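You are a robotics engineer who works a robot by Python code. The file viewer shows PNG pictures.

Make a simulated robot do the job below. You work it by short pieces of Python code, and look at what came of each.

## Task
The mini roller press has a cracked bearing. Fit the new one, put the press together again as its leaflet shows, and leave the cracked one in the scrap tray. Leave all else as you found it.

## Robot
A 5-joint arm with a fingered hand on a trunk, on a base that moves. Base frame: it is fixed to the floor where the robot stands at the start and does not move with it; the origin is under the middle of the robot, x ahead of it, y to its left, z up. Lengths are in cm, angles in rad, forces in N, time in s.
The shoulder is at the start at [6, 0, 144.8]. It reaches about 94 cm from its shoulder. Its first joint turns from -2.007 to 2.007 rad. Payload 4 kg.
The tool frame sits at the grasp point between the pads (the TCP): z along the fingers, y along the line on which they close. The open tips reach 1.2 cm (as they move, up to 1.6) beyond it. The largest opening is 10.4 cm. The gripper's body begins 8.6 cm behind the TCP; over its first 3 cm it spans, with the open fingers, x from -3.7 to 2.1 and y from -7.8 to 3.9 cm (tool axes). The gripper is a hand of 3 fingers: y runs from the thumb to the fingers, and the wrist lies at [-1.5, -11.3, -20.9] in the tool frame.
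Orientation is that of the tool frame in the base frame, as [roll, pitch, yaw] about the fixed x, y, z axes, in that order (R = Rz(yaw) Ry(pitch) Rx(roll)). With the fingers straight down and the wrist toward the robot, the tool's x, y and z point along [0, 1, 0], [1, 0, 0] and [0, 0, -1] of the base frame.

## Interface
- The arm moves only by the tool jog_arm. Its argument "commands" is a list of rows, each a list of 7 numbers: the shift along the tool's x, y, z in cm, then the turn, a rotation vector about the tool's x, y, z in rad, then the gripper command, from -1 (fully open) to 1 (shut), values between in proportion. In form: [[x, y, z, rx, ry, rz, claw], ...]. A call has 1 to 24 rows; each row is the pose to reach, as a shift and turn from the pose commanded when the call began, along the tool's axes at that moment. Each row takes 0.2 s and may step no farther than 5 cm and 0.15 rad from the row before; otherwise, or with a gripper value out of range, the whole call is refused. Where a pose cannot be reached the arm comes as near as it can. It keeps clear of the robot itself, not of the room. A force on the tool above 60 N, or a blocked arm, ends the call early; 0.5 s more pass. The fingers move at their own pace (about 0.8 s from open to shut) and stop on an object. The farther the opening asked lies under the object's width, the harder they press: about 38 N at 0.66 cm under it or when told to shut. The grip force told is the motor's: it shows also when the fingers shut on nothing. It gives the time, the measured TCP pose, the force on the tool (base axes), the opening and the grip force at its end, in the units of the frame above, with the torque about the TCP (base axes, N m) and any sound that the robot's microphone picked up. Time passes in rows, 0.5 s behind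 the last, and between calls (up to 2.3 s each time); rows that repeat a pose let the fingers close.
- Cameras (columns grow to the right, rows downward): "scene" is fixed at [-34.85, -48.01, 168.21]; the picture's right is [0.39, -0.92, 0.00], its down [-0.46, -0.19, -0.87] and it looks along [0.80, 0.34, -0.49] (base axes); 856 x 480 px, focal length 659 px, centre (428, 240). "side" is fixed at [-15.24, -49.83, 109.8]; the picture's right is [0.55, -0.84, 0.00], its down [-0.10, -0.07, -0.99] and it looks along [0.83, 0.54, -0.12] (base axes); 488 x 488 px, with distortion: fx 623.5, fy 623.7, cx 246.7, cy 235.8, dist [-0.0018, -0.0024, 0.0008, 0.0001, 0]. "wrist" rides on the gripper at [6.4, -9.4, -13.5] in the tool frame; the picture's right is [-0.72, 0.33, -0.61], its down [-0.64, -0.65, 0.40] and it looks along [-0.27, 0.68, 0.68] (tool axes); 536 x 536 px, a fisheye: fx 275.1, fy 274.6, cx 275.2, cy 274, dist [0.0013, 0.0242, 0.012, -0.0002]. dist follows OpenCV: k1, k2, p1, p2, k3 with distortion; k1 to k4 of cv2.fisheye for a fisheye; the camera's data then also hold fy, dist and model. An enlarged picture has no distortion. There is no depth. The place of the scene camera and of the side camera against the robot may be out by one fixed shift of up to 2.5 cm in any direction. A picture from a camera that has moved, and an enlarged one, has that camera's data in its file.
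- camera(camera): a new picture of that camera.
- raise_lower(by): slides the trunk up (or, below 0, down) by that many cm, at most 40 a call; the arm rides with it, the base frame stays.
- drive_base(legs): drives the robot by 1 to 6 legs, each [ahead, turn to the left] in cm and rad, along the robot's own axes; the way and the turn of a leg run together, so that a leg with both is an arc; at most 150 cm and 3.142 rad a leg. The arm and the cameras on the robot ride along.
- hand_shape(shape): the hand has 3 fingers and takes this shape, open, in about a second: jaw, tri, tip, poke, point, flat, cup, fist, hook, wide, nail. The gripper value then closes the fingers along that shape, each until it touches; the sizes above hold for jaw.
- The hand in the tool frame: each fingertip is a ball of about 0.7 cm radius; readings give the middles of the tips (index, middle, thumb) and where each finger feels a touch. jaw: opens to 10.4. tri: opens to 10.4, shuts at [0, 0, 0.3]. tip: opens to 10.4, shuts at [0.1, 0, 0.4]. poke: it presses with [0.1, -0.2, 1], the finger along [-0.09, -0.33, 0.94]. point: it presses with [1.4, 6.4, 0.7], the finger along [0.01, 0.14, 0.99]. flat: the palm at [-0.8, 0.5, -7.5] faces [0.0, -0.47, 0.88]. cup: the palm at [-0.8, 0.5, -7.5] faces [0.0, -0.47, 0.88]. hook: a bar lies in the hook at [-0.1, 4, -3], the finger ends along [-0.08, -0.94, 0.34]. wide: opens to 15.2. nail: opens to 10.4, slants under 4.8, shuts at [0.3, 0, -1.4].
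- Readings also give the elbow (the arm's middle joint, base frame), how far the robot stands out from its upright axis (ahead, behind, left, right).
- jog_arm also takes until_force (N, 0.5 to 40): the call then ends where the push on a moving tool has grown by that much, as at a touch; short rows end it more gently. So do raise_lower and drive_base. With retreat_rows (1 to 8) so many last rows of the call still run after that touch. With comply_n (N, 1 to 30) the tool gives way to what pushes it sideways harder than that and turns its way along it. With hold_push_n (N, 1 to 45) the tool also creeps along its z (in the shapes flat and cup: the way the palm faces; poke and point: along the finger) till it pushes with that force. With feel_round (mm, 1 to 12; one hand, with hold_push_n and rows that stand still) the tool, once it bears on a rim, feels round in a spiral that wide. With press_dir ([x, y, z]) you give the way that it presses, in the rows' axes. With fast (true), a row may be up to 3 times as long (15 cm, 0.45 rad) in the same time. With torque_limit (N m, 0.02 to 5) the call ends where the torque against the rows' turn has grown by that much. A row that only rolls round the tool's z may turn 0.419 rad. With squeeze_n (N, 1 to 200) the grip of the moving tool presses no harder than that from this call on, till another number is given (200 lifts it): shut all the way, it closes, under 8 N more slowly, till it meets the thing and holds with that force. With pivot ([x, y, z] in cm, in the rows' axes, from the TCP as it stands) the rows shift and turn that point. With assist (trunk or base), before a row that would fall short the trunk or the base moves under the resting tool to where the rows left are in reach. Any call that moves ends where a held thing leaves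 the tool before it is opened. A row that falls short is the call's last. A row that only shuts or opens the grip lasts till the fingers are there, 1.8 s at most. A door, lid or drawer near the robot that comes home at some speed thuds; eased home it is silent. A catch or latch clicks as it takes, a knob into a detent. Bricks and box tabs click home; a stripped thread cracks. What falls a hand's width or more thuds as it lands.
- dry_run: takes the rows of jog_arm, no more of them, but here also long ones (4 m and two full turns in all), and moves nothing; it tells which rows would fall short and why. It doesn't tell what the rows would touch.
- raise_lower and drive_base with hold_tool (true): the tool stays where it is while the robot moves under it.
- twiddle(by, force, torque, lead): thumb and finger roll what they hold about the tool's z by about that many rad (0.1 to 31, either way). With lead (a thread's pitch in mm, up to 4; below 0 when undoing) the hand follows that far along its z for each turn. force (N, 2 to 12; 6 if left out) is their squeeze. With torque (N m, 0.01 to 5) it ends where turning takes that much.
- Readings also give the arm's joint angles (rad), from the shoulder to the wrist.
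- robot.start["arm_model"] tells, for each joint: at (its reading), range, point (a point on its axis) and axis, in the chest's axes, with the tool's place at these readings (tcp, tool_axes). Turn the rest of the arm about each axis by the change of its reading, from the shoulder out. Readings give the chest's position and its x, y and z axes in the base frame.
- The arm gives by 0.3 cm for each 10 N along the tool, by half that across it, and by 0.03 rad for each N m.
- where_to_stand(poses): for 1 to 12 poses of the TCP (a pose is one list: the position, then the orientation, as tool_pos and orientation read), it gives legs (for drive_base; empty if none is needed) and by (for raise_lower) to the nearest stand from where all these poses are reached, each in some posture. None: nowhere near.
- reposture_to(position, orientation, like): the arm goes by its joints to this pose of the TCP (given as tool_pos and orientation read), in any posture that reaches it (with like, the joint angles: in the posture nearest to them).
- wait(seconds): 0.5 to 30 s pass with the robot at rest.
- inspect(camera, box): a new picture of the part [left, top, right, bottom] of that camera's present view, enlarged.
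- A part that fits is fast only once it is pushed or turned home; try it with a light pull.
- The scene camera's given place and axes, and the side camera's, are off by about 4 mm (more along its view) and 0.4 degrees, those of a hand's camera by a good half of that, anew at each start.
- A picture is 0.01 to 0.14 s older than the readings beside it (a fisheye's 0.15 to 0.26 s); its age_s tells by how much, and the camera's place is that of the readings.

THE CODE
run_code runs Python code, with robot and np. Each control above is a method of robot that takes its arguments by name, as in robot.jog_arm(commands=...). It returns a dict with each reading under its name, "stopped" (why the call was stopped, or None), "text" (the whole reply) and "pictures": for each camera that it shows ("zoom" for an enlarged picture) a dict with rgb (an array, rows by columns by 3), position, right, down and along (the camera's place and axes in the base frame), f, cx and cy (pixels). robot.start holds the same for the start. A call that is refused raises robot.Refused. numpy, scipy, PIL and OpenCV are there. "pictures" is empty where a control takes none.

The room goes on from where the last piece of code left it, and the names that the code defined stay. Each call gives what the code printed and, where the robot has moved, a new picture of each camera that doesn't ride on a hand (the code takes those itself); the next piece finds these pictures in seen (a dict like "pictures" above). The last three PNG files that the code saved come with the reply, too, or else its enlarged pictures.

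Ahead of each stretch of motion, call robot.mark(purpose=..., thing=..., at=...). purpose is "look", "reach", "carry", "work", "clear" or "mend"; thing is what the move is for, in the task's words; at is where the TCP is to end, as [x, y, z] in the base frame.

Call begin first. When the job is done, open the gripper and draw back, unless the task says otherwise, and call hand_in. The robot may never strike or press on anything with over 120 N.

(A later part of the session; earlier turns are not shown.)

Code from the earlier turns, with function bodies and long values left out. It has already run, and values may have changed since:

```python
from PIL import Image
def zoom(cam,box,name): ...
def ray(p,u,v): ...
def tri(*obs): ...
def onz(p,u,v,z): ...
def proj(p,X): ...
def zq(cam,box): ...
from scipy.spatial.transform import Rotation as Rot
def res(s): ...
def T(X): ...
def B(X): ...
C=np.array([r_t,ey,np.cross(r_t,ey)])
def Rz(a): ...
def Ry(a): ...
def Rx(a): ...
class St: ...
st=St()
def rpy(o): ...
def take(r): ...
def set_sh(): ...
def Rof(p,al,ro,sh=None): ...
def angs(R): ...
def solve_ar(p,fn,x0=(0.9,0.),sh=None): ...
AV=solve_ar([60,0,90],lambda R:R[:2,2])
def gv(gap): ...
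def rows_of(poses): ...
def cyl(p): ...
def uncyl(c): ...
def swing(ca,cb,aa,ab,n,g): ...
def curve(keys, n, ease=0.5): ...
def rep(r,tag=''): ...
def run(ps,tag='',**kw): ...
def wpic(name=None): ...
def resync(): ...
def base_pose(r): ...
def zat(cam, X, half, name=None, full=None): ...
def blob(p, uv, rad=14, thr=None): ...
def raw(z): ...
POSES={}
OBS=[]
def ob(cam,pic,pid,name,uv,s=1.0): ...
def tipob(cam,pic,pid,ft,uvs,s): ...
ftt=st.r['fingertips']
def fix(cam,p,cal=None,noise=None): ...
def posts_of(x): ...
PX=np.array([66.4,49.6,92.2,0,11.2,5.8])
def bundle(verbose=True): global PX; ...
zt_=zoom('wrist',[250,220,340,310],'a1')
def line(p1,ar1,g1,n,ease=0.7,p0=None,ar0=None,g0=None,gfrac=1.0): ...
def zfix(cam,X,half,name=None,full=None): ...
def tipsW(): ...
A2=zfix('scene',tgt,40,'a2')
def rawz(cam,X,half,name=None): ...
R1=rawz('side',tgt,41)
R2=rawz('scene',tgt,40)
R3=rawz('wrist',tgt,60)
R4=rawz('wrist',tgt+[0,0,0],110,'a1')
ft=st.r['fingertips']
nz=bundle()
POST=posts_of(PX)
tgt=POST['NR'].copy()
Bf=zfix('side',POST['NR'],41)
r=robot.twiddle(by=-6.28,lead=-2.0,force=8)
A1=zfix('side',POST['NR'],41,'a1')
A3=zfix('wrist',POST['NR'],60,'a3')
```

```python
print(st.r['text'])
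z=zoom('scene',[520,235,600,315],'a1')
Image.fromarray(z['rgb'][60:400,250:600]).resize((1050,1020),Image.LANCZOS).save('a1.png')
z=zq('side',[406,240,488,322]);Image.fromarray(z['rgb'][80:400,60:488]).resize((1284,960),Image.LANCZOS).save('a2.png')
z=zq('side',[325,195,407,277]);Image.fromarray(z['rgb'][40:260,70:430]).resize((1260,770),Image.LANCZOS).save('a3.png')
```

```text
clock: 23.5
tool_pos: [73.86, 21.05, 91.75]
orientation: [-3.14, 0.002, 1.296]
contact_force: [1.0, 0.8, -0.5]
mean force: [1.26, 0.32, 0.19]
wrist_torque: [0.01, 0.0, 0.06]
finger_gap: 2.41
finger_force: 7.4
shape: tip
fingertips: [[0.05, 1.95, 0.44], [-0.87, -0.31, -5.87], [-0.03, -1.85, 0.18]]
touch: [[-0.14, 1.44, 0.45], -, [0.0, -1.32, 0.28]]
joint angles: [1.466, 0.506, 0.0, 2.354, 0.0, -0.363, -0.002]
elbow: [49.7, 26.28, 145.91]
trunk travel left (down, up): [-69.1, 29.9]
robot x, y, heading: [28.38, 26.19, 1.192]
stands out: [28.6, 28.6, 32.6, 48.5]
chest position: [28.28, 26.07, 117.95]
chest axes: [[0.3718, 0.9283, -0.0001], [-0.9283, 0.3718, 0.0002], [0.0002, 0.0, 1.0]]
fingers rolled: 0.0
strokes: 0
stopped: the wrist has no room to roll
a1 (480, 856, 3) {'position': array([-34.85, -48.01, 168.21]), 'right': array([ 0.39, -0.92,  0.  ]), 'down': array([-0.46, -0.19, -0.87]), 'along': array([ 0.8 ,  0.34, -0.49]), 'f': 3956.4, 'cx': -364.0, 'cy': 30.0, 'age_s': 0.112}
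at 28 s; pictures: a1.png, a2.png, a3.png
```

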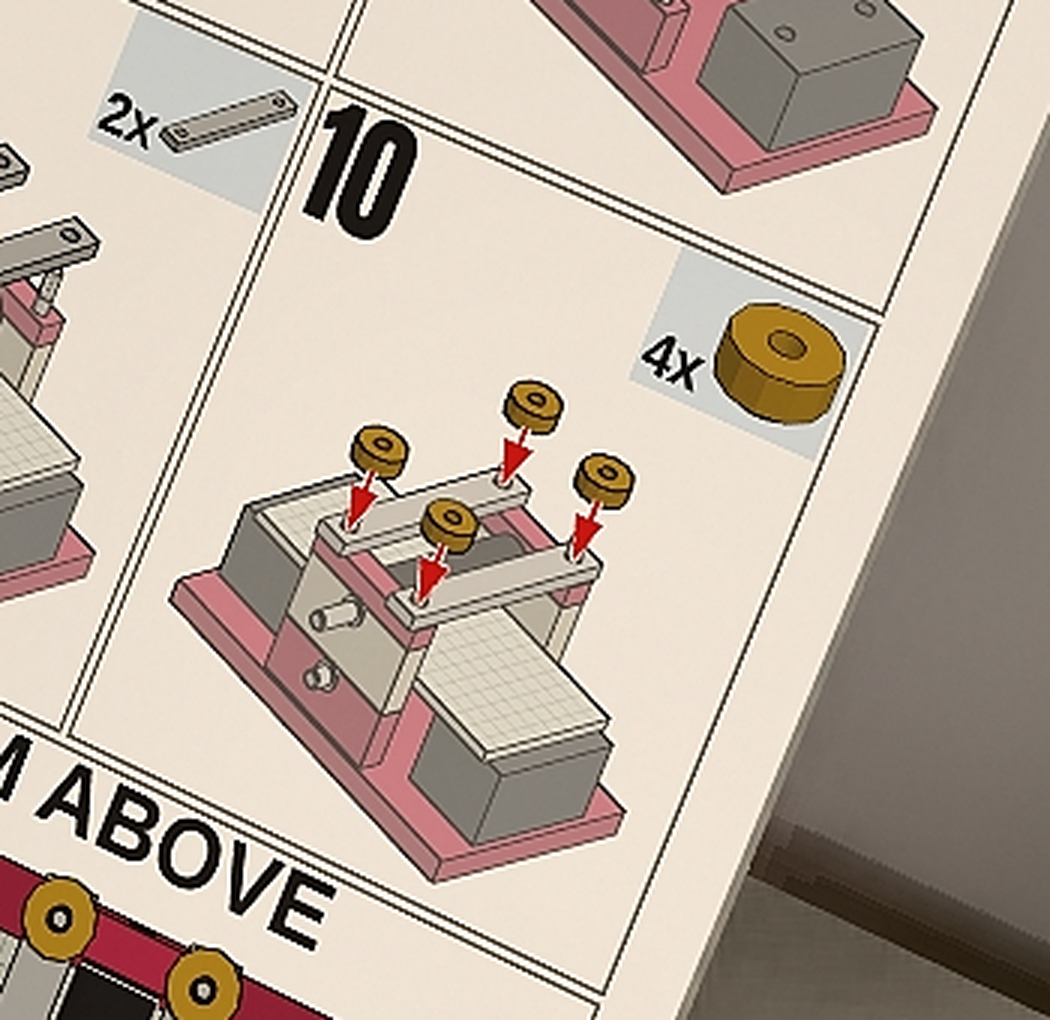

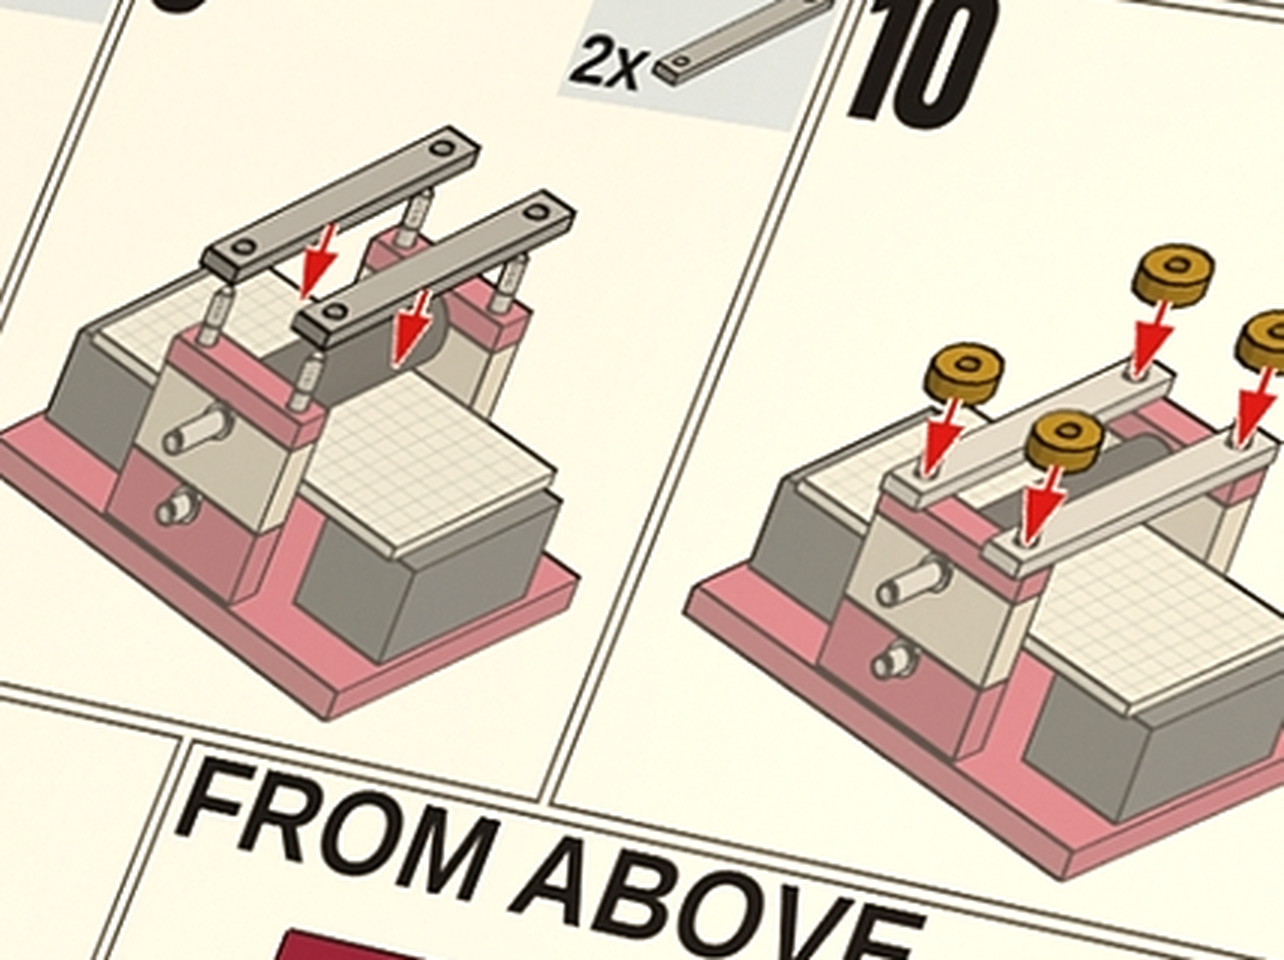

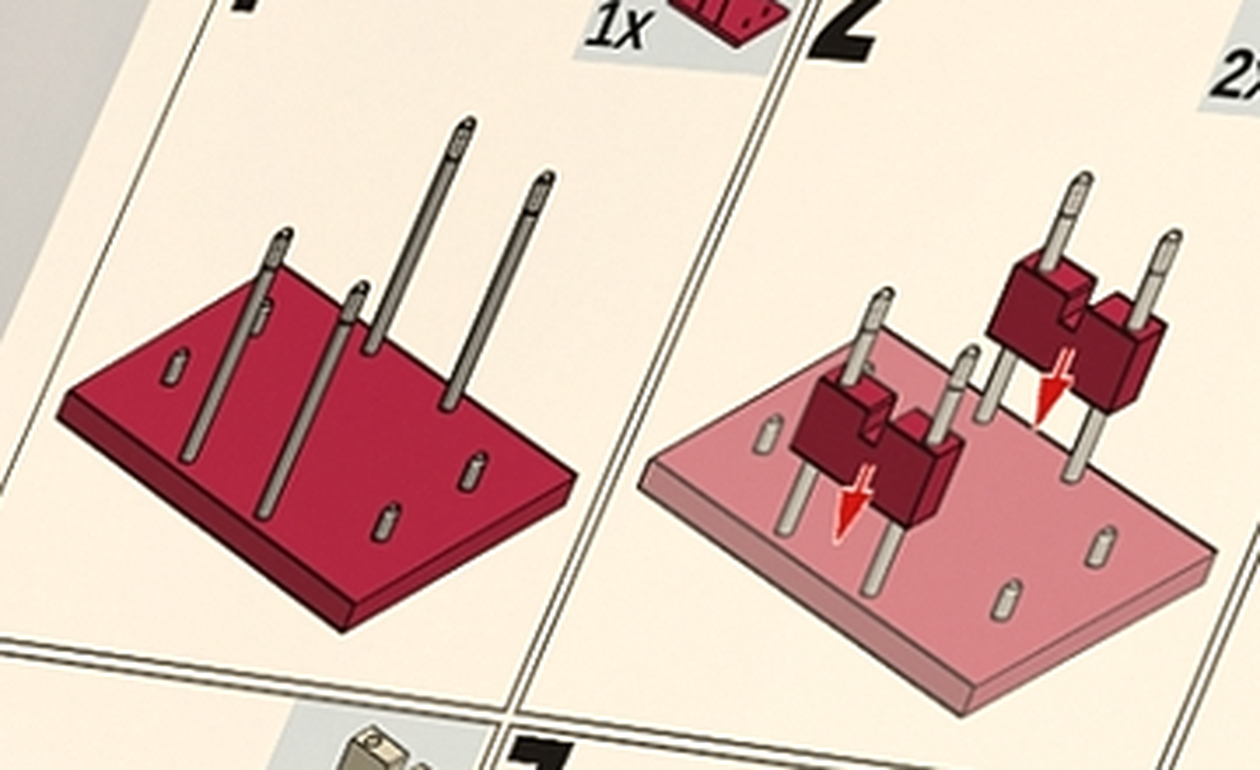

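```python
r=run([(st.p,st.R,1.0)],'grip',squeeze_n=20);print(r['fingertips'])
Bf=zfix('side',POST['NR'],41)
r=run(line(st.p+[0,0,0.6],AV,1.0,6,ease=0),'pull',until_force=7);print(r['fingertips'])
A1=zfix('side',POST['NR'],41,'a1')
Image.fromarray(np.hstack([Bf['rgb'][180:340,150:350],A1['rgb'][180:340,150:350]])).resize((1200,480),Image.LANCZOS).save('a2.png')
```

```text
grip t 30.8 stop stopped in row 1: the held thing left the tool; the commanded pose is now the measured one | T [61.96 47.01 91.91] err [0. 0. 0.] [0. 0. 0.] | F [10.3  4.4 -3.3] M [ 0.03 -0.03 -0.01] gap 0.73 ff 29.6
    mean force: [21.77, 3.55, -2.86]
    touch: [[0.29, 0.66, -0.18], -, -]
    joints allow a turn about the tool's z of: [0.0, 0.0]
    stopped in row 1: the held thing left the tool; the commanded pose is now the measured one
[[0.2, 0.6, 0.21], [-0.87, -0.08, -5.89], [1.11, 1.38, -0.75]]
pull t 32.7 stop None | T [61.84 47.01 92.86] err [-0.12 -0.    0.35] [ 1. -6. -2.] | F [ 5.3 -0.1  4.3] M [ 0.   -0.09 -0.01] gap 0.38 ff 0.1
    joints allow a turn about the tool's z of: [0.0, 0.0]
[[0.18, 0.36, 0.37], [-0.87, -0.08, -5.89], [1.22, 1.02, -0.44]]
at 33 s; pictures: scene, side, a1.png, a2.png
```

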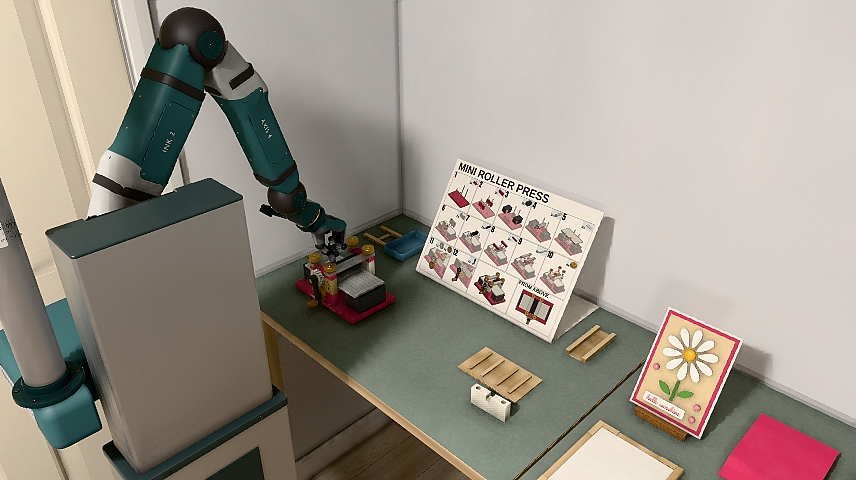

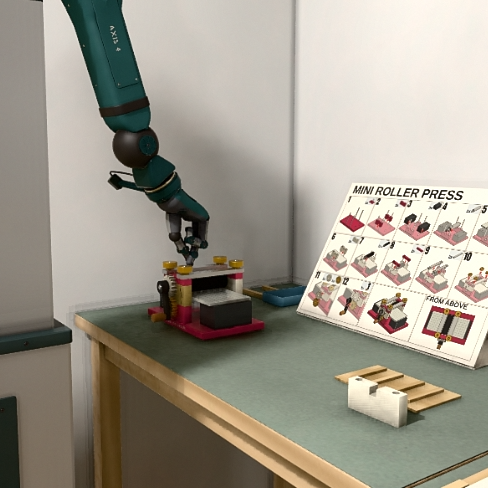

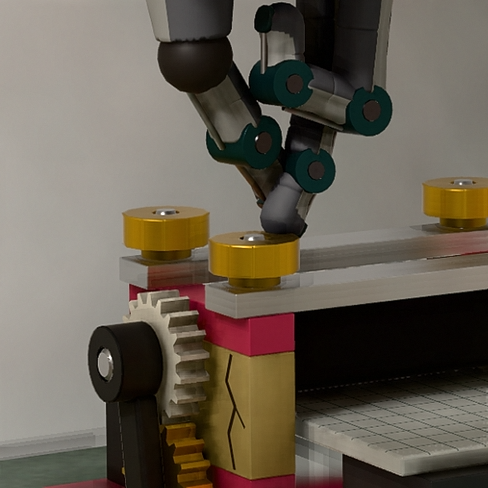

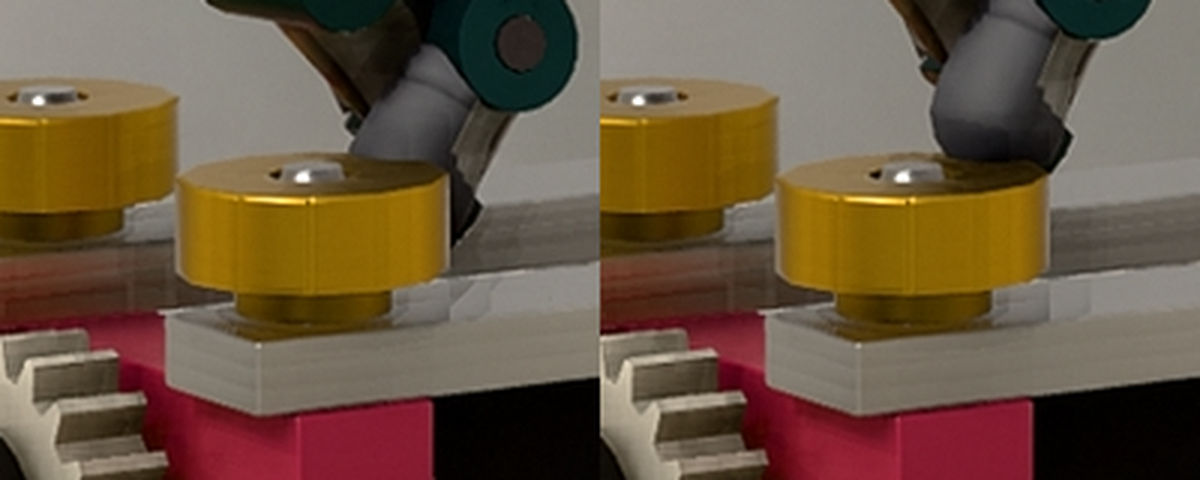

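```python
robot.mark(purpose='mend',thing='thumb nut',at=(POST['NR']+[0,0,1.3]).tolist())
p1=st.p.copy();p1[2]=93.5;p2=POST['NR'].copy();p2[2]=93.2
ps=line(p1,AV,1.0,1)+line(p2,AV,gv(4.0),4,p0=p1,ar0=AV,g0=1.0,gfrac=0.5)
r=run(ps,'open');print(r['fingertips'])
A1=zq('side',[140,250,222,332]);Image.fromarray(np.hstack([A1['rgb'],zq('side',[140,235,275,350])['rgb']])).save('a1.png')
A3=zfix('wrist',POST['NR'],110,'a3');print(proj(A3,POST['NR']),proj(A3,POST['NL']))
```

```text
open t 34.0 stop None | T [60.23 46.61 93.32] err [-0.57 -0.16  0.12] [ 2. -0. -0.] | F [ 0.6  0.6 -0.6] M [-0.01  0.02 -0.01] gap 3.74 ff 0.1
    joints allow a turn about the tool's z of: [0.0, 0.0]
[[-0.01, 2.69, 0.44], [-0.78, -0.4, -4.89], [-0.07, -2.76, 0.24]]
[[285.14 230.36]] [[159.5  105.58]]
at 34 s; pictures: scene, side, a1.png, a3.png
```

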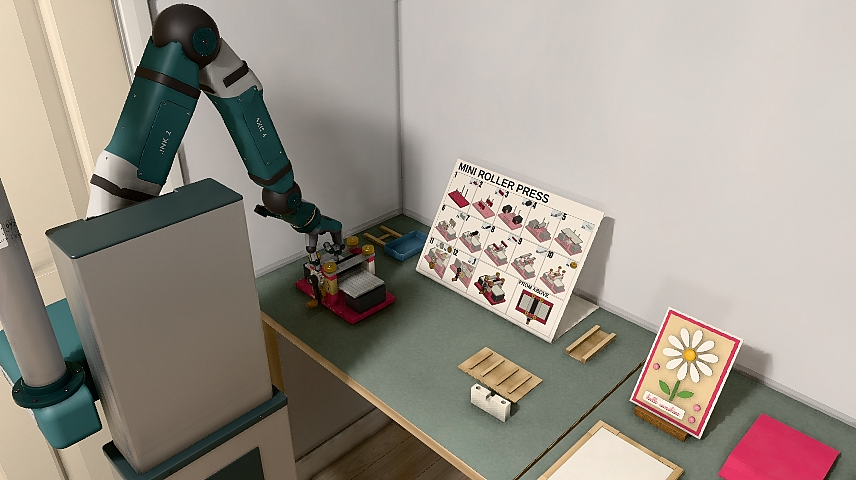

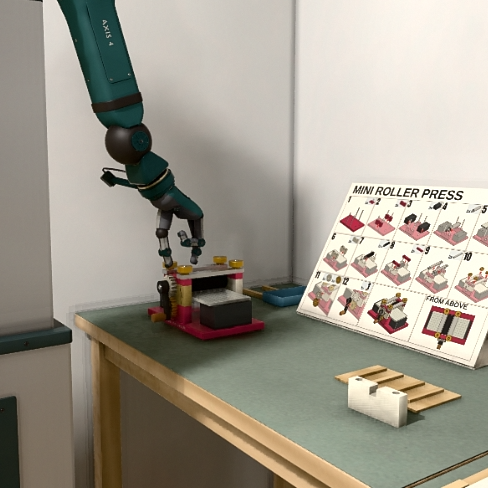

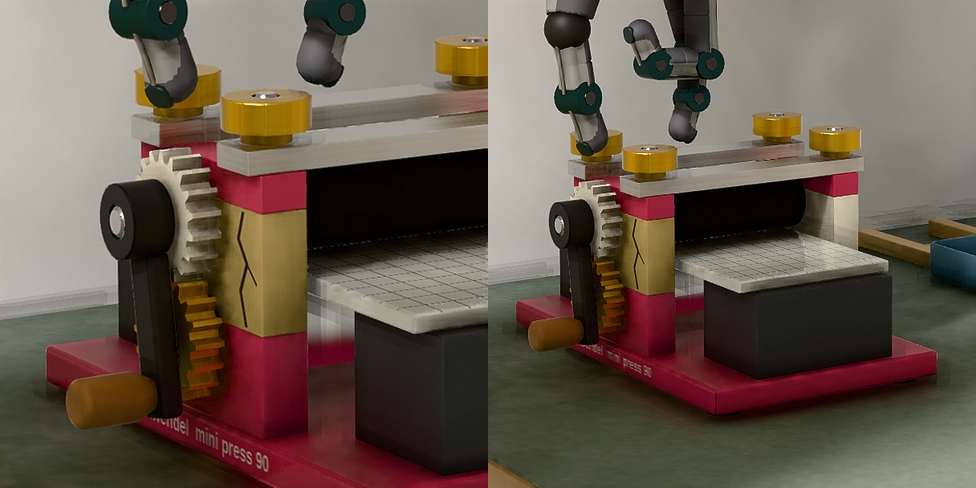

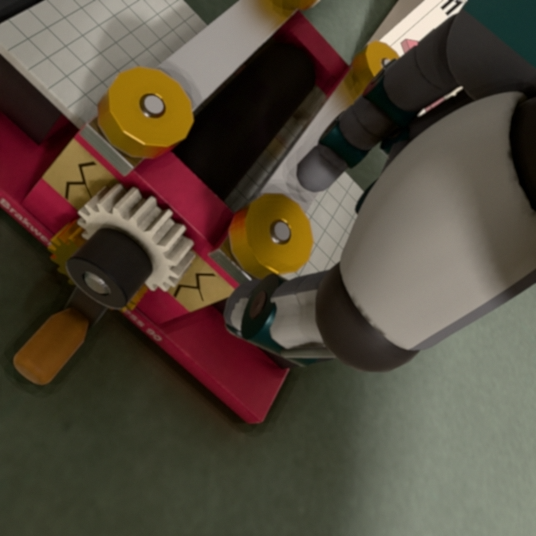

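```python
resync()
AN=AV+[-0.06,0]
tgt=POST['NR'].copy();tgt[2]=91.66
robot.mark(purpose='reach',thing='thumb nut',at=tgt.tolist())
r=run(line(tgt,AN,gv(3.5),4),'down');print(r['fingertips'],T(tipsW()))
r=run([(st.p,st.R,1.0)],'grip',squeeze_n=7);print(r['fingertips'],T(tipsW()))
A1=zfix('side',POST['NR'],41,'a1');A3=zfix('wrist',POST['NR'],60,'a3')
```

```text
down t 35.1 stop None | T [60.89 46.78 91.73] err [0.09 0.   0.07] [-1.  5.  1.] | F [-0.9  0.5  0.7] M [ 0.05  0.01 -0.03] gap 3.45 ff 0.1
    touch: [[0.28, 2.72, 1.23], -, -]
    joints allow a turn about the tool's z of: [0.0, 0.0]
[[-0.01, 2.56, 0.33], [-0.78, -0.4, -4.89], [0.04, -2.55, 0.31]] [[63.45 47.04 91.54]
 [60.3  45.94 96.59]
 [58.37 46.56 91.28]]
grip t 36.2 stop None | T [60.93 46.81 91.77] err [0.13 0.03 0.11] [-1.  3.  1.] | F [1.5 0.9 1.2] M [ 0.07 -0.05  0.01] gap 2.08 ff 6.7
    mean force: [0.87, -0.08, 1.76]
    touch: [[0.01, 1.3, 0.77], -, [-0.09, -1.56, 0.25]]
    joints allow a turn about the tool's z of: [0.0, 0.0]
[[0.01, 1.71, 0.41], [-0.76, -0.43, -4.83], [0.01, -2.0, 0.26]] [[62.65 47.   91.46]
 [60.31 45.99 96.57]
 [58.96 46.61 91.4 ]]
at 36 s; pictures: scene, side, a1.png, a3.png
```

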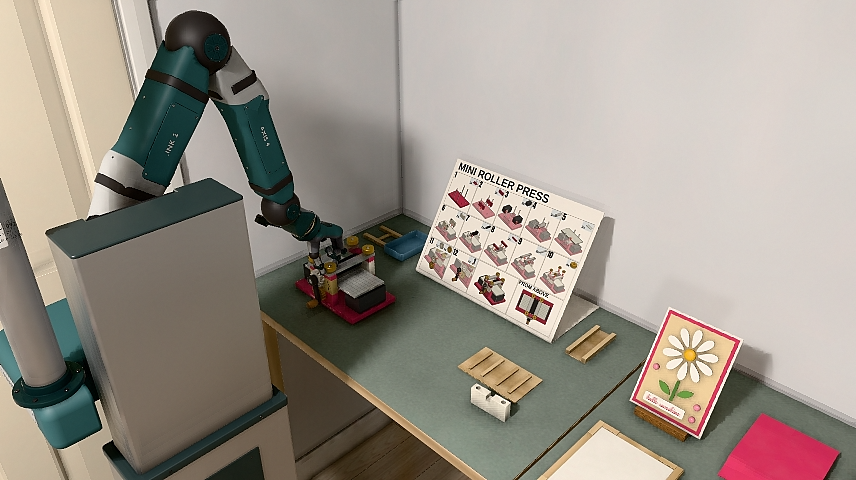

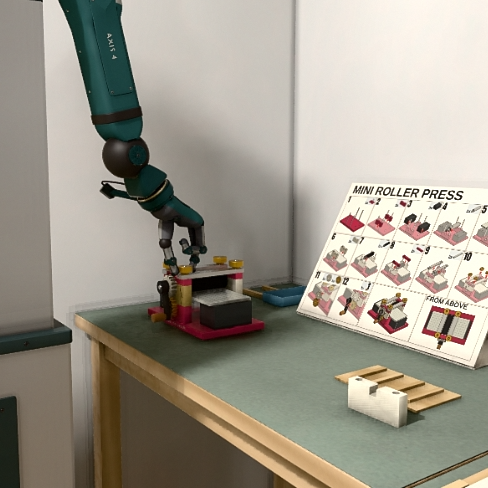

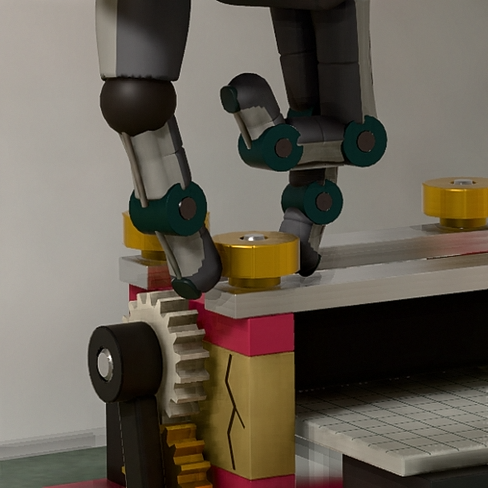

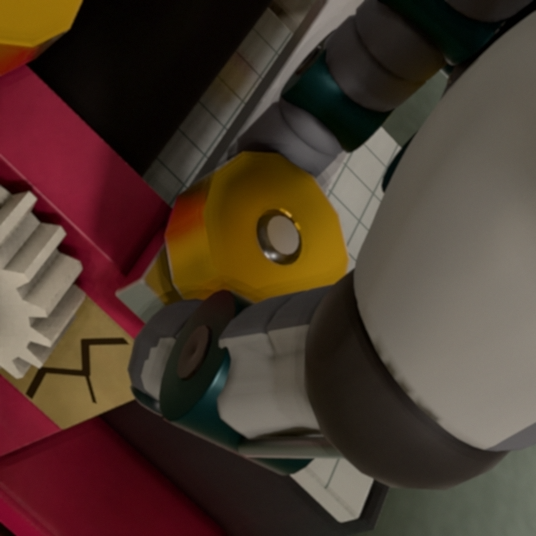

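```python
robot.mark(purpose='work',thing='thumb nut',at=(st.p+[0,0,0.3]).tolist())
Bf=A1
r=run(line(st.p+[0,0,0.3],AN,1.0,3,ease=0),'pull',until_force=5);print(r['fingertips'],T(tipsW()))
A1=zfix('side',POST['NR'],41,'a1')
Image.fromarray(np.hstack([Bf['rgb'][180:340,150:350],A1['rgb'][180:340,150:350]])).resize((1200,480),Image.LANCZOS).save('a2.png')
```

```text
pull t 37.1 stop None | T [60.88 46.91 91.8 ] err [ 0.08  0.14 -0.16] [1. 4. 4.] | F [ 1.2  0.5 -3.7] M [0.01 0.   0.01] gap 2.07 ff 7.4
    touch: [[-0.13, 1.35, 0.41], -, [-0.12, -1.44, 0.29]]
    joints allow a turn about the tool's z of: [0.0, 0.0]
[[0.01, 1.71, 0.41], [-0.8, -0.33, -5.62], [0.01, -2.0, 0.26]] [[62.6  47.11 91.49]
 [60.33 46.05 97.39]
 [58.91 46.71 91.43]]
at 37 s; pictures: scene, side, a1.png, a2.png
```

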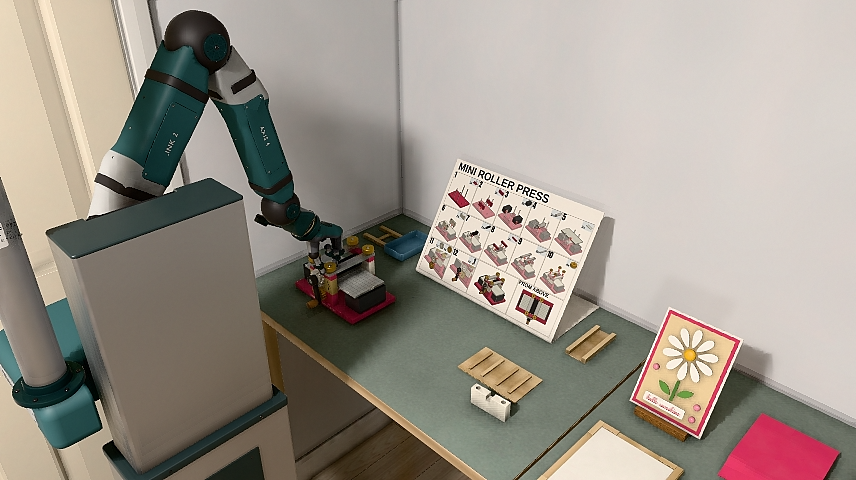

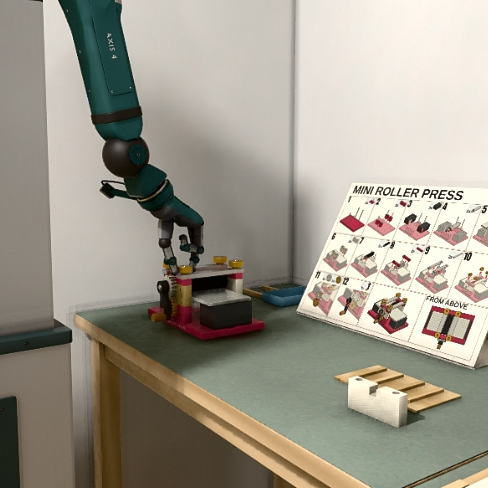

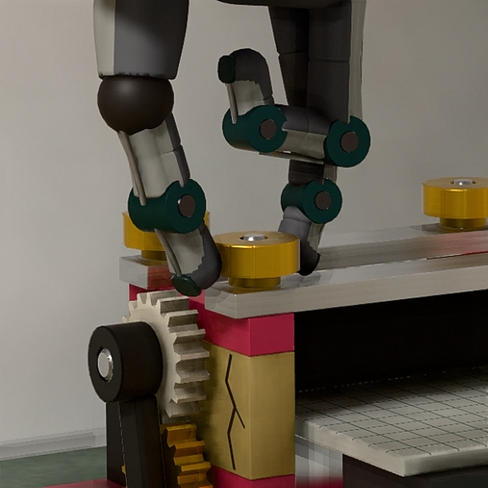

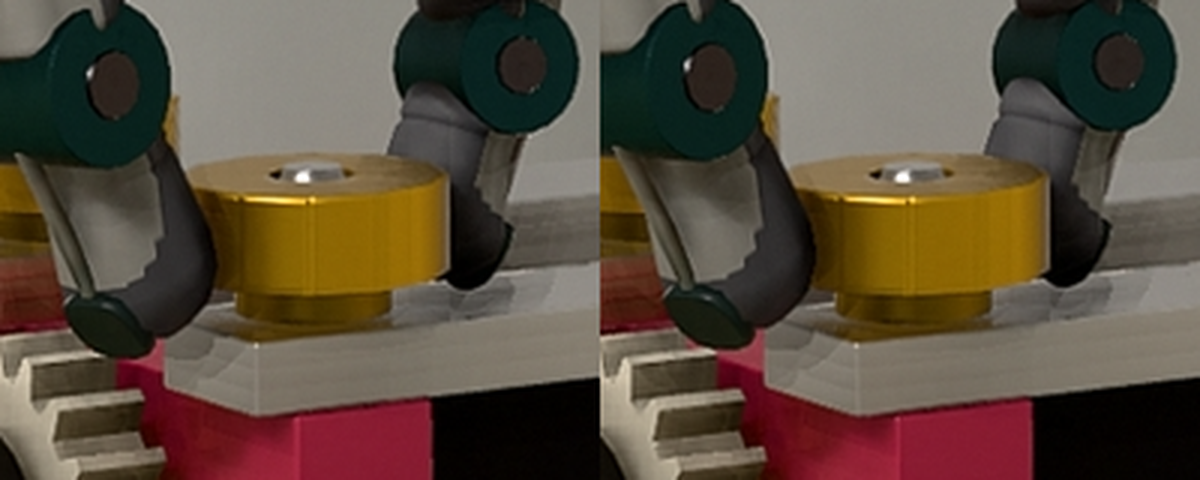

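```python
PV=np.array([0.0,-0.1,0.34]);DT=np.array([0,3.71,0.2]);DT/=np.linalg.norm(DT)
def piv(c,pv,al,ro):
    p=np.array(c,float)
    for _ in range(12):
        R=Rof(p,al,ro);p=c-R@pv
    return p,Rof(p,al,ro)
from scipy.optimize import brentq
def lev(ro,d=None):
    d=DT if d is None else d
    return brentq(lambda a:(Ry(a)@Rx(ro)@C@d)[2],-0.6,1.5)
def yaw_of(R,d=(0,1,0)):
    v=T(R@np.array(d,float));return np.degrees(np.arctan2(v[1],v[0]))
def stroke(c0_,c1_,r0_,r1_,n,g,pv=None,ease=0.3):
    pv=PV if pv is None else pv;out=[]
    for t in np.linspace(0,1,n+1)[1:]:
        s=(1-ease)*t+ease*(3*t*t-2*t**3);ro=r0_+(r1_-r0_)*s
        p,R=piv(np.array(c0_)+(np.array(c1_)-c0_)*s,pv,lev(ro),ro);out.append((p,R,g))
    return out
c=st.p+st.R@PV;print(T(c),lev(0),AN)
ps=stroke(c,c+[0,0,-0.1],0,-0.6,7,1.0);print([round(yaw_of(p[1]),1) for p in ps],yaw_of(st.R))
d=robot.dry_run(commands=rows_of(ps))['text'];print(d)
Bf=A1;Bw=zfix('wrist',POST['NR'],45)
r=run(ps,'turn',torque_limit=0.3);print(r['fingertips'],T(tipsW()))
A1=zfix('side',POST['NR'],41,'a1');A3=zfix('wrist',POST['NR'],45,'a3')
Image.fromarray(np.hstack([Bf['rgb'][180:340,150:350],A1['rgb'][180:340,150:350]])).resize((1200,480),Image.LANCZOS).save('a2.png')
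```

```text
[60.72 46.77 91.61] 0.8711447847545847 [0.87 0.  ]
[np.float64(9.5), np.float64(13.8), np.float64(18.7), np.float64(23.6), np.float64(28.3), np.float64(32.5), np.float64(35.9)] 5.9190052739171
every row is in reach
fingertips at the last pose, as now bent (base frame): [[75.6, 21.5, 91.5], [73.0, 22.6, 97.2], [72.0, 20.6, 91.5]]
turn t 39.0 stop None | T [60.76 46.81 91.88] err [ 0.05 -0.11  0.05] [-2.  4.  2.] | F [ 1.2  0.7 -0.7] M [ 0.02  0.03 -0.16] gap 1.88 ff 7.0
    touch: [[0.19, 1.27, 0.39], -, [0.22, -1.42, 0.41]]
    joints allow a turn about the tool's z of: [0.0, 0.0]
[[-0.06, 1.65, 0.48], [-0.79, -0.2, -5.85], [0.25, -1.94, 0.27]] [[62.25 47.59 91.54]
 [59.42 47.87 97.53]
 [59.13 45.78 91.44]]
at 39 s; pictures: scene, side, a1.png, a3.png, a2.png
```

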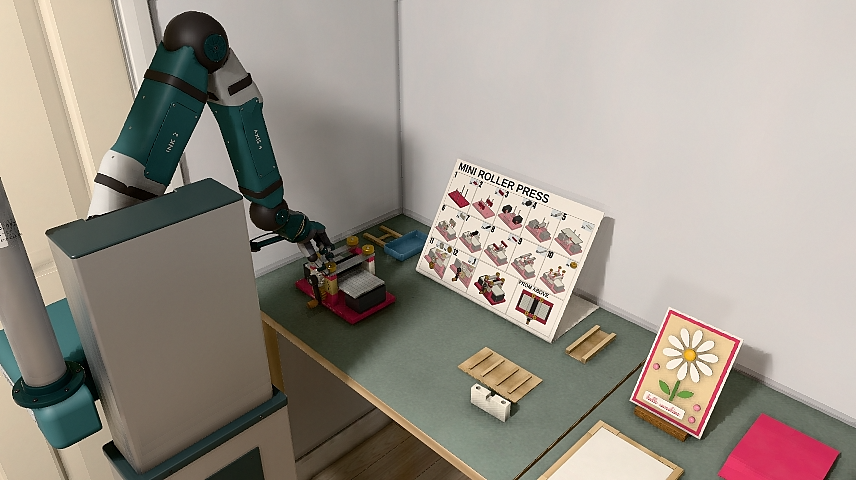

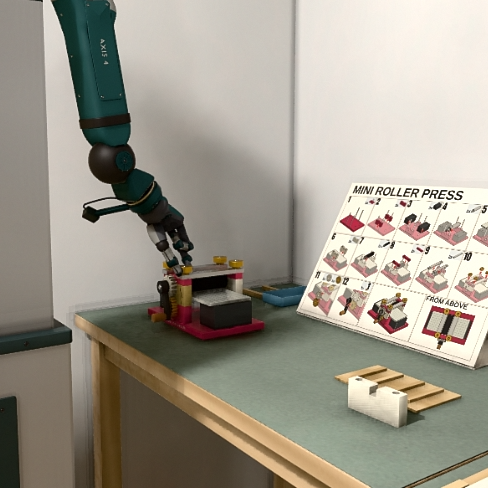

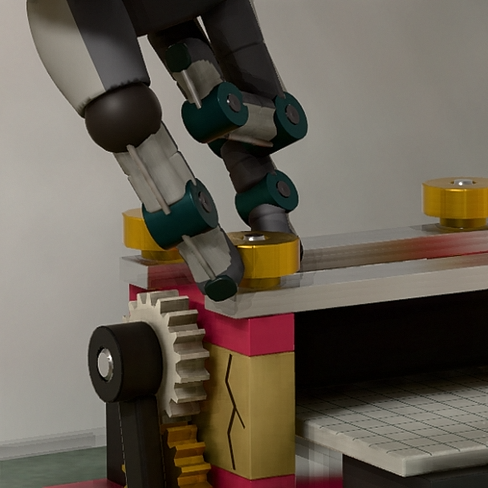

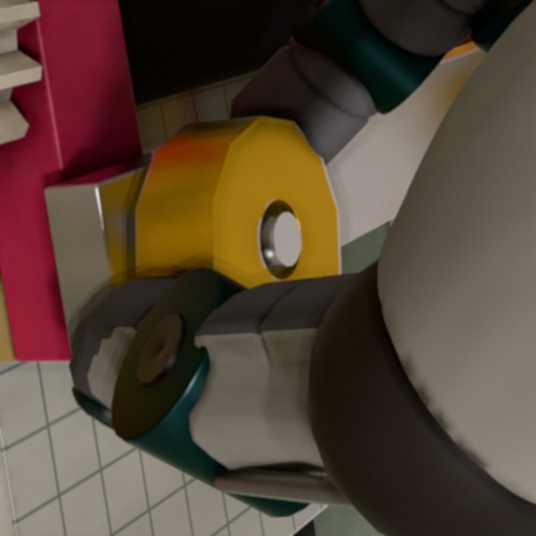

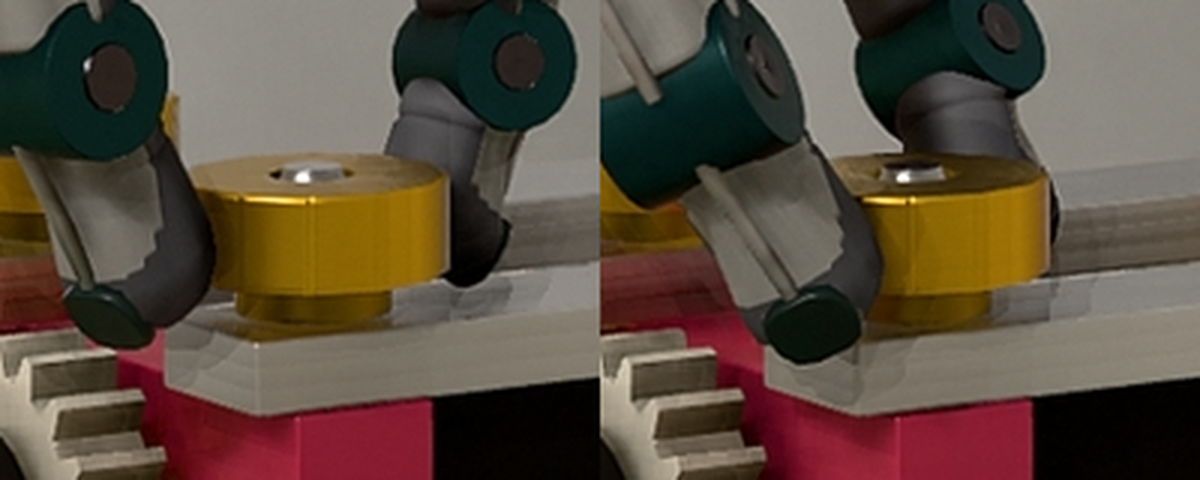

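```python
c=POST['NR'].copy();c[2]=91.5
robot.mark(purpose='reach',thing='thumb nut',at=(c+[0,0,0.3]).tolist())
c0_=st.p+st.R@PV
ps=[(st.p,st.R,gv(3.4))]+stroke(c0_,c,-0.6,0,6,gv(3.4))
r=run(ps,'back');print(r['fingertips'],T(tipsW()))
r=run([(st.p,st.R,1.0)]*3,'grip',squeeze_n=12);print(r['fingertips'],T(tipsW()))
A1=zfix('side',POST['NR'],41,'a1')
```

```text
back t 41.4 stop None | T [60.92 46.95 91.87] err [0.04 0.17 0.03] [-0.  3.  3.] | F [ 0.6 -0.3  0.7] M [-0.04  0.01  0.  ] gap 3.52 ff 0.0
    joints allow a turn about the tool's z of: [0.0, 0.0]
[[-0.04, 2.42, 0.42], [-0.95, -0.43, -4.7], [0.0, -2.52, 0.39]] [[63.35 47.17 91.57]
 [60.35 45.94 96.54]
 [58.43 46.69 91.35]]
grip t 43.3 stop None | T [60.9  46.97 91.85] err [0.02 0.18 0.01] [-2.  4.  5.] | F [-0.1  1.1  0.4] M [0.03 0.01 0.04] gap 2.14 ff 12.0
    mean force: [0.38, 0.78, 0.32]
    touch: [[-0.05, 1.16, 0.26], -, [-0.05, -1.4, 0.31]]
    joints allow a turn about the tool's z of: [0.0, 0.0]
[[0.04, 1.62, 0.42], [-0.92, -0.3, -5.59], [-0.06, -1.97, 0.3]] [[62.53 47.18 91.51]
 [60.42 46.01 97.42]
 [58.97 46.69 91.45]]
at 43 s; pictures: scene, side, a1.png
```

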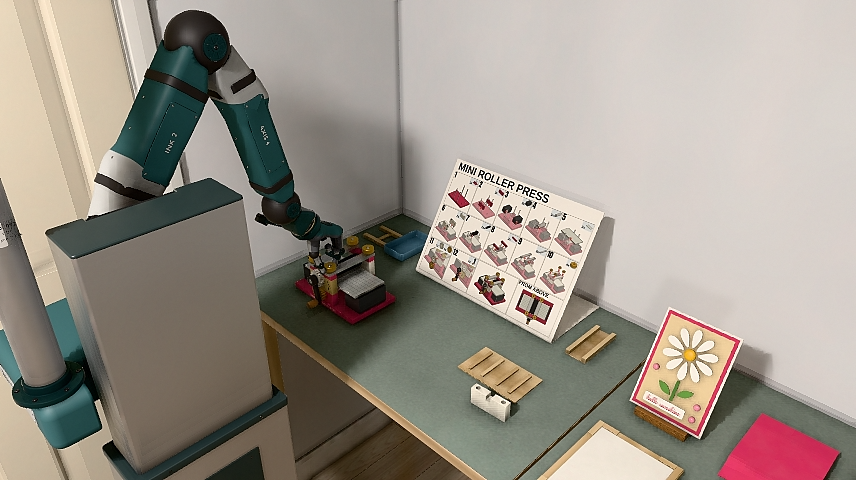

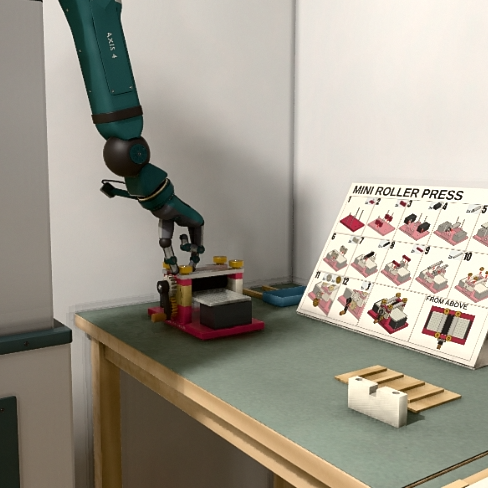

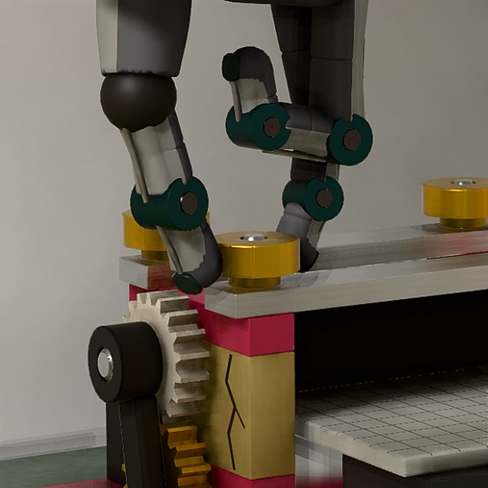

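```python
AN=np.array(angs(st.R)[1:])
robot.mark(purpose='work',thing='thumb nut',at=(st.p+[0,0,0.7]).tolist())
Bf=A1
r=run(line(st.p+[0,0,0.7],AN,1.0,7,ease=0),'pull',until_force=11);print(r['fingertips'],T(tipsW()))
A1=zfix('side',POST['NR'],41,'a1')
Image.fromarray(np.hstack([Bf['rgb'][180:340,150:350],A1['rgb'][180:340,150:350]])).resize((1200,480),Image.LANCZOS).save('a2.png')
```

```text
pull t 45.0 stop None | T [60.83 47.01 92.15] err [-0.05  0.23 -0.39] [-2.  4.  5.] | F [-0.   2.2 -9.1] M [ 0.01  0.   -0.06] gap 2.04 ff 11.8
    touch: [[-0.07, 1.27, 0.31], -, [-0.02, -1.53, 0.38]]
    joints allow a turn about the tool's z of: [0.0, 0.0]
[[0.04, 1.62, 0.42], [-0.85, -0.17, -5.95], [0.09, -1.9, 0.34]] [[62.45 47.23 91.81]
 [60.45 46.13 98.09]
 [58.95 46.9  91.71]]
at 45 s; pictures: scene, side, a1.png, a2.png
```

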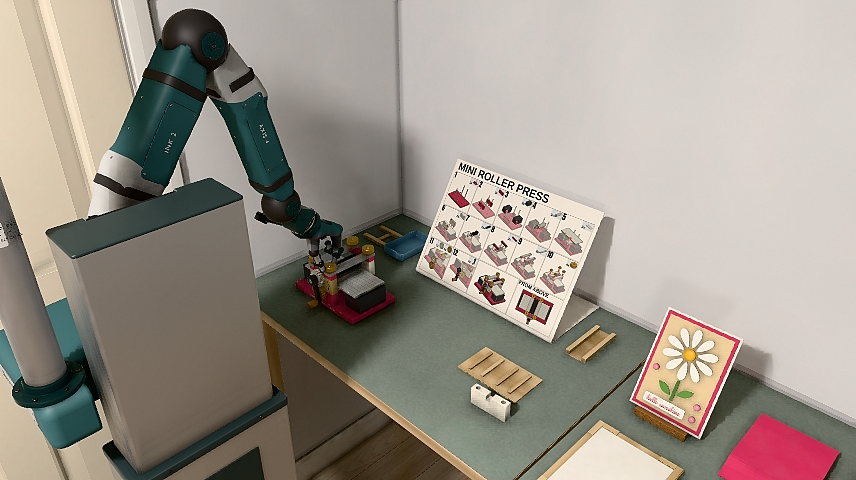

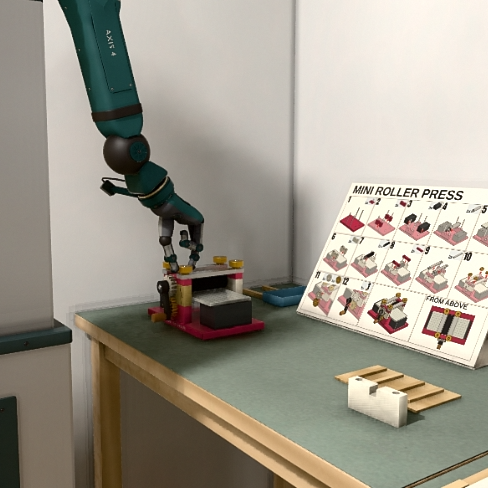

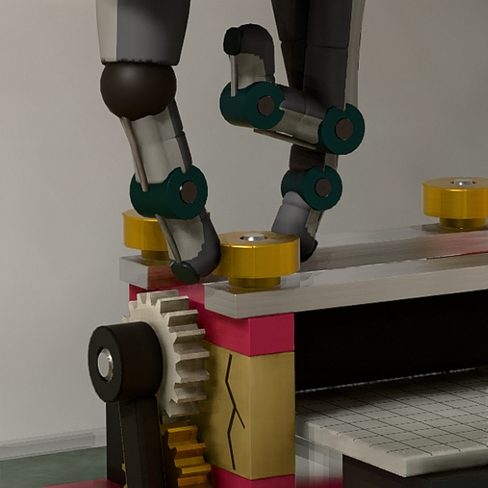

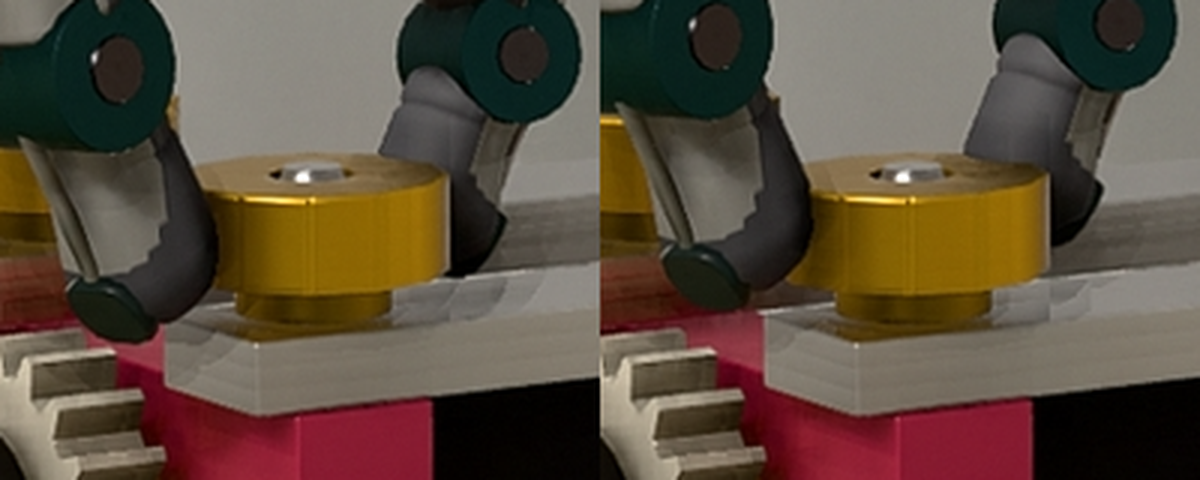

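```python
c=POST['NR'].copy();c[2]=91.47
robot.mark(purpose='reach',thing='thumb nut',at=(c+[0,0,0.3]).tolist())
# the measured pose runs about 0.17 left of my book-kept one: take that out
st.p=st.p+B([0.0,0.15,0.0]);st.R=Rot.from_rotvec([-0.001,0.003,0.004]).as_matrix()@st.R
p,R=piv(c,np.array([0,0,0.34]),0.85,0)
ps=[(st.p-[0,0,0.35],st.R,gv(3.2)),(st.p-[0,0,0.35],st.R,gv(3.2)),(p,R,gv(3.2)),(p,R,gv(3.2))]
r=run(ps,'down');print(r['fingertips'],T(tipsW()))
for sq in (12,17,22):
    r=run([(st.p,st.R,1.0)],'grip%d'%sq,squeeze_n=sq);print(r['fingertips'],T(tipsW()))
    if abs(r['fingertips'][2][0])>0.25 or r['fingertips'][2][2]<0.05 or r['stopped']: break
A1=zfix('side',POST['NR'],41,'a1')
```

```text
down t 46.5 stop None | T [60.78 46.71 91.81] err [ 0.   -0.06  0.  ] [ 2.  4. -3.] | F [ 0.1 -0.4  1.2] M [-0.01 -0.    0.01] gap 3.22 ff 0.0
    joints allow a turn about the tool's z of: [0.0, 0.0]
[[-0.09, 2.29, 0.32], [-0.93, -0.36, -5.09], [0.07, -2.54, 0.25]] [[63.08 46.85 91.65]
 [60.15 45.71 96.86]
 [58.26 46.53 91.38]]
grip12 t 47.6 stop None | T [60.77 46.76 91.76] err [-0.01 -0.01 -0.05] [ 2.  4. -3.] | F [ 0.3  0.6 -0.5] M [0.   0.   0.03] gap 2.4 ff 12.1
    mean force: [-0.02, 0.04, 0.27]
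    touch: [[-0.07, 1.34, 0.38], -, [0.06, -1.29, 0.33]]
    joints allow a turn about the tool's z of: [0.0, 0.0]
[[-0.01, 1.87, 0.5], [-0.8, -0.34, -5.28], [-0.01, -1.9, 0.36]] [[62.66 46.94 91.39]
 [60.14 45.89 97.  ]
 [58.91 46.57 91.27]]
grip17 t 48.3 stop None | T [60.76 46.7  91.77] err [-0.01 -0.08 -0.04] [ 2.  4. -3.] | F [-0.2 -1.6  0.4] M [-0.02  0.01 -0.03] gap 2.25 ff 17.0
    mean force: [-0.59, -0.31, -0.03]
    touch: [[0.07, 1.32, 0.41], -, [0.04, -1.32, 0.3]]
    joints allow a turn about the tool's z of: [0.0, 0.0]
[[0.2, 1.71, 0.39], [-0.78, -0.25, -5.77], [-0.02, -1.81, 0.3]] [[62.47 47.07 91.5 ]
 [60.19 45.85 97.51]
 [58.99 46.5  91.34]]
grip22 t 48.9 stop None | T [60.77 46.87 91.83] err [-0.01  0.1   0.02] [ 0.  5. -1.] | F [-0.  -1.1 -0.6] M [-0.01  0.01  0.06] gap 2.13 ff 22.2
    mean force: [-0.43, -0.25, -0.03]
    touch: [[-0.1, 1.44, 0.34], -, [0.03, -1.26, 0.29]]
    joints allow a turn about the tool's z of: [0.0, 0.0]
[[0.02, 1.71, 0.35], [-0.75, -0.2, -5.83], [-0.02, -1.81, 0.3]] [[62.49 47.07 91.6 ]
 [60.23 46.07 97.63]
 [58.99 46.67 91.4 ]]
at 49 s; pictures: scene, side, a1.png
```

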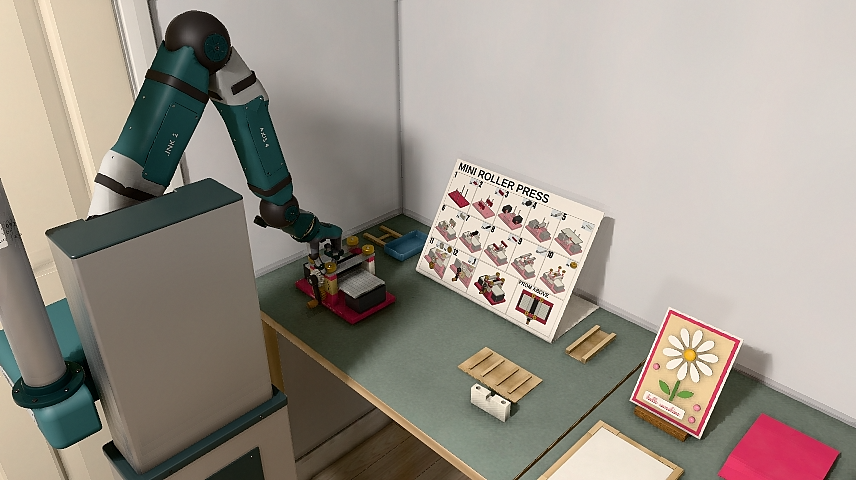

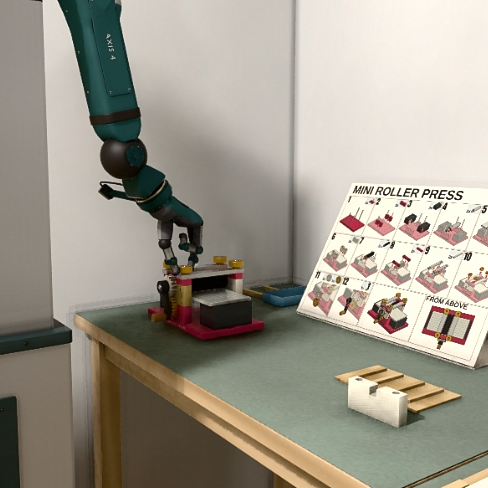

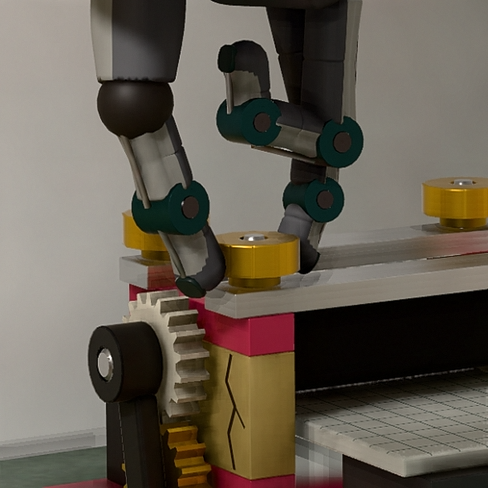

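```python
AN=np.array(angs(st.R)[1:])
robot.mark(purpose='work',thing='thumb nut',at=(st.p+[0,0,0.8]).tolist())
Bf=A1;pn0=st.p.copy();Rn0=st.R.copy()
r=run(line(st.p+[0,0,0.75],AN,1.0,6,ease=0),'pull',until_force=16);print(r['fingertips'],T(tipsW()))
A1=zfix('side',POST['NR'],41,'a1')
Image.fromarray(np.hstack([Bf['rgb'][180:340,150:350],A1['rgb'][180:340,150:350]])).resize((1200,480),Image.LANCZOS).save('a2.png')
```

```text
pull t 50.6 stop None | T [60.74 46.91 92.06] err [-0.03  0.14 -0.5 ] [ 1.  7. -0.] | F [  1.5   9.8 -11.7] M [-0.02  0.05  0.08] gap 1.9 ff 22.5
    touch: [[-0.07, 1.14, 0.32], -, [0.44, -1.07, 0.3]]
    joints allow a turn about the tool's z of: [0.0, 0.0]
[[0.1, 1.57, 0.37], [-0.75, -0.2, -5.83], [0.61, -1.48, 0.23]] [[62.31 47.18 91.8 ]
 [60.22 46.11 97.86]
 [59.22 47.37 91.73]]
at 51 s; pictures: scene, side, a1.png, a2.png
```

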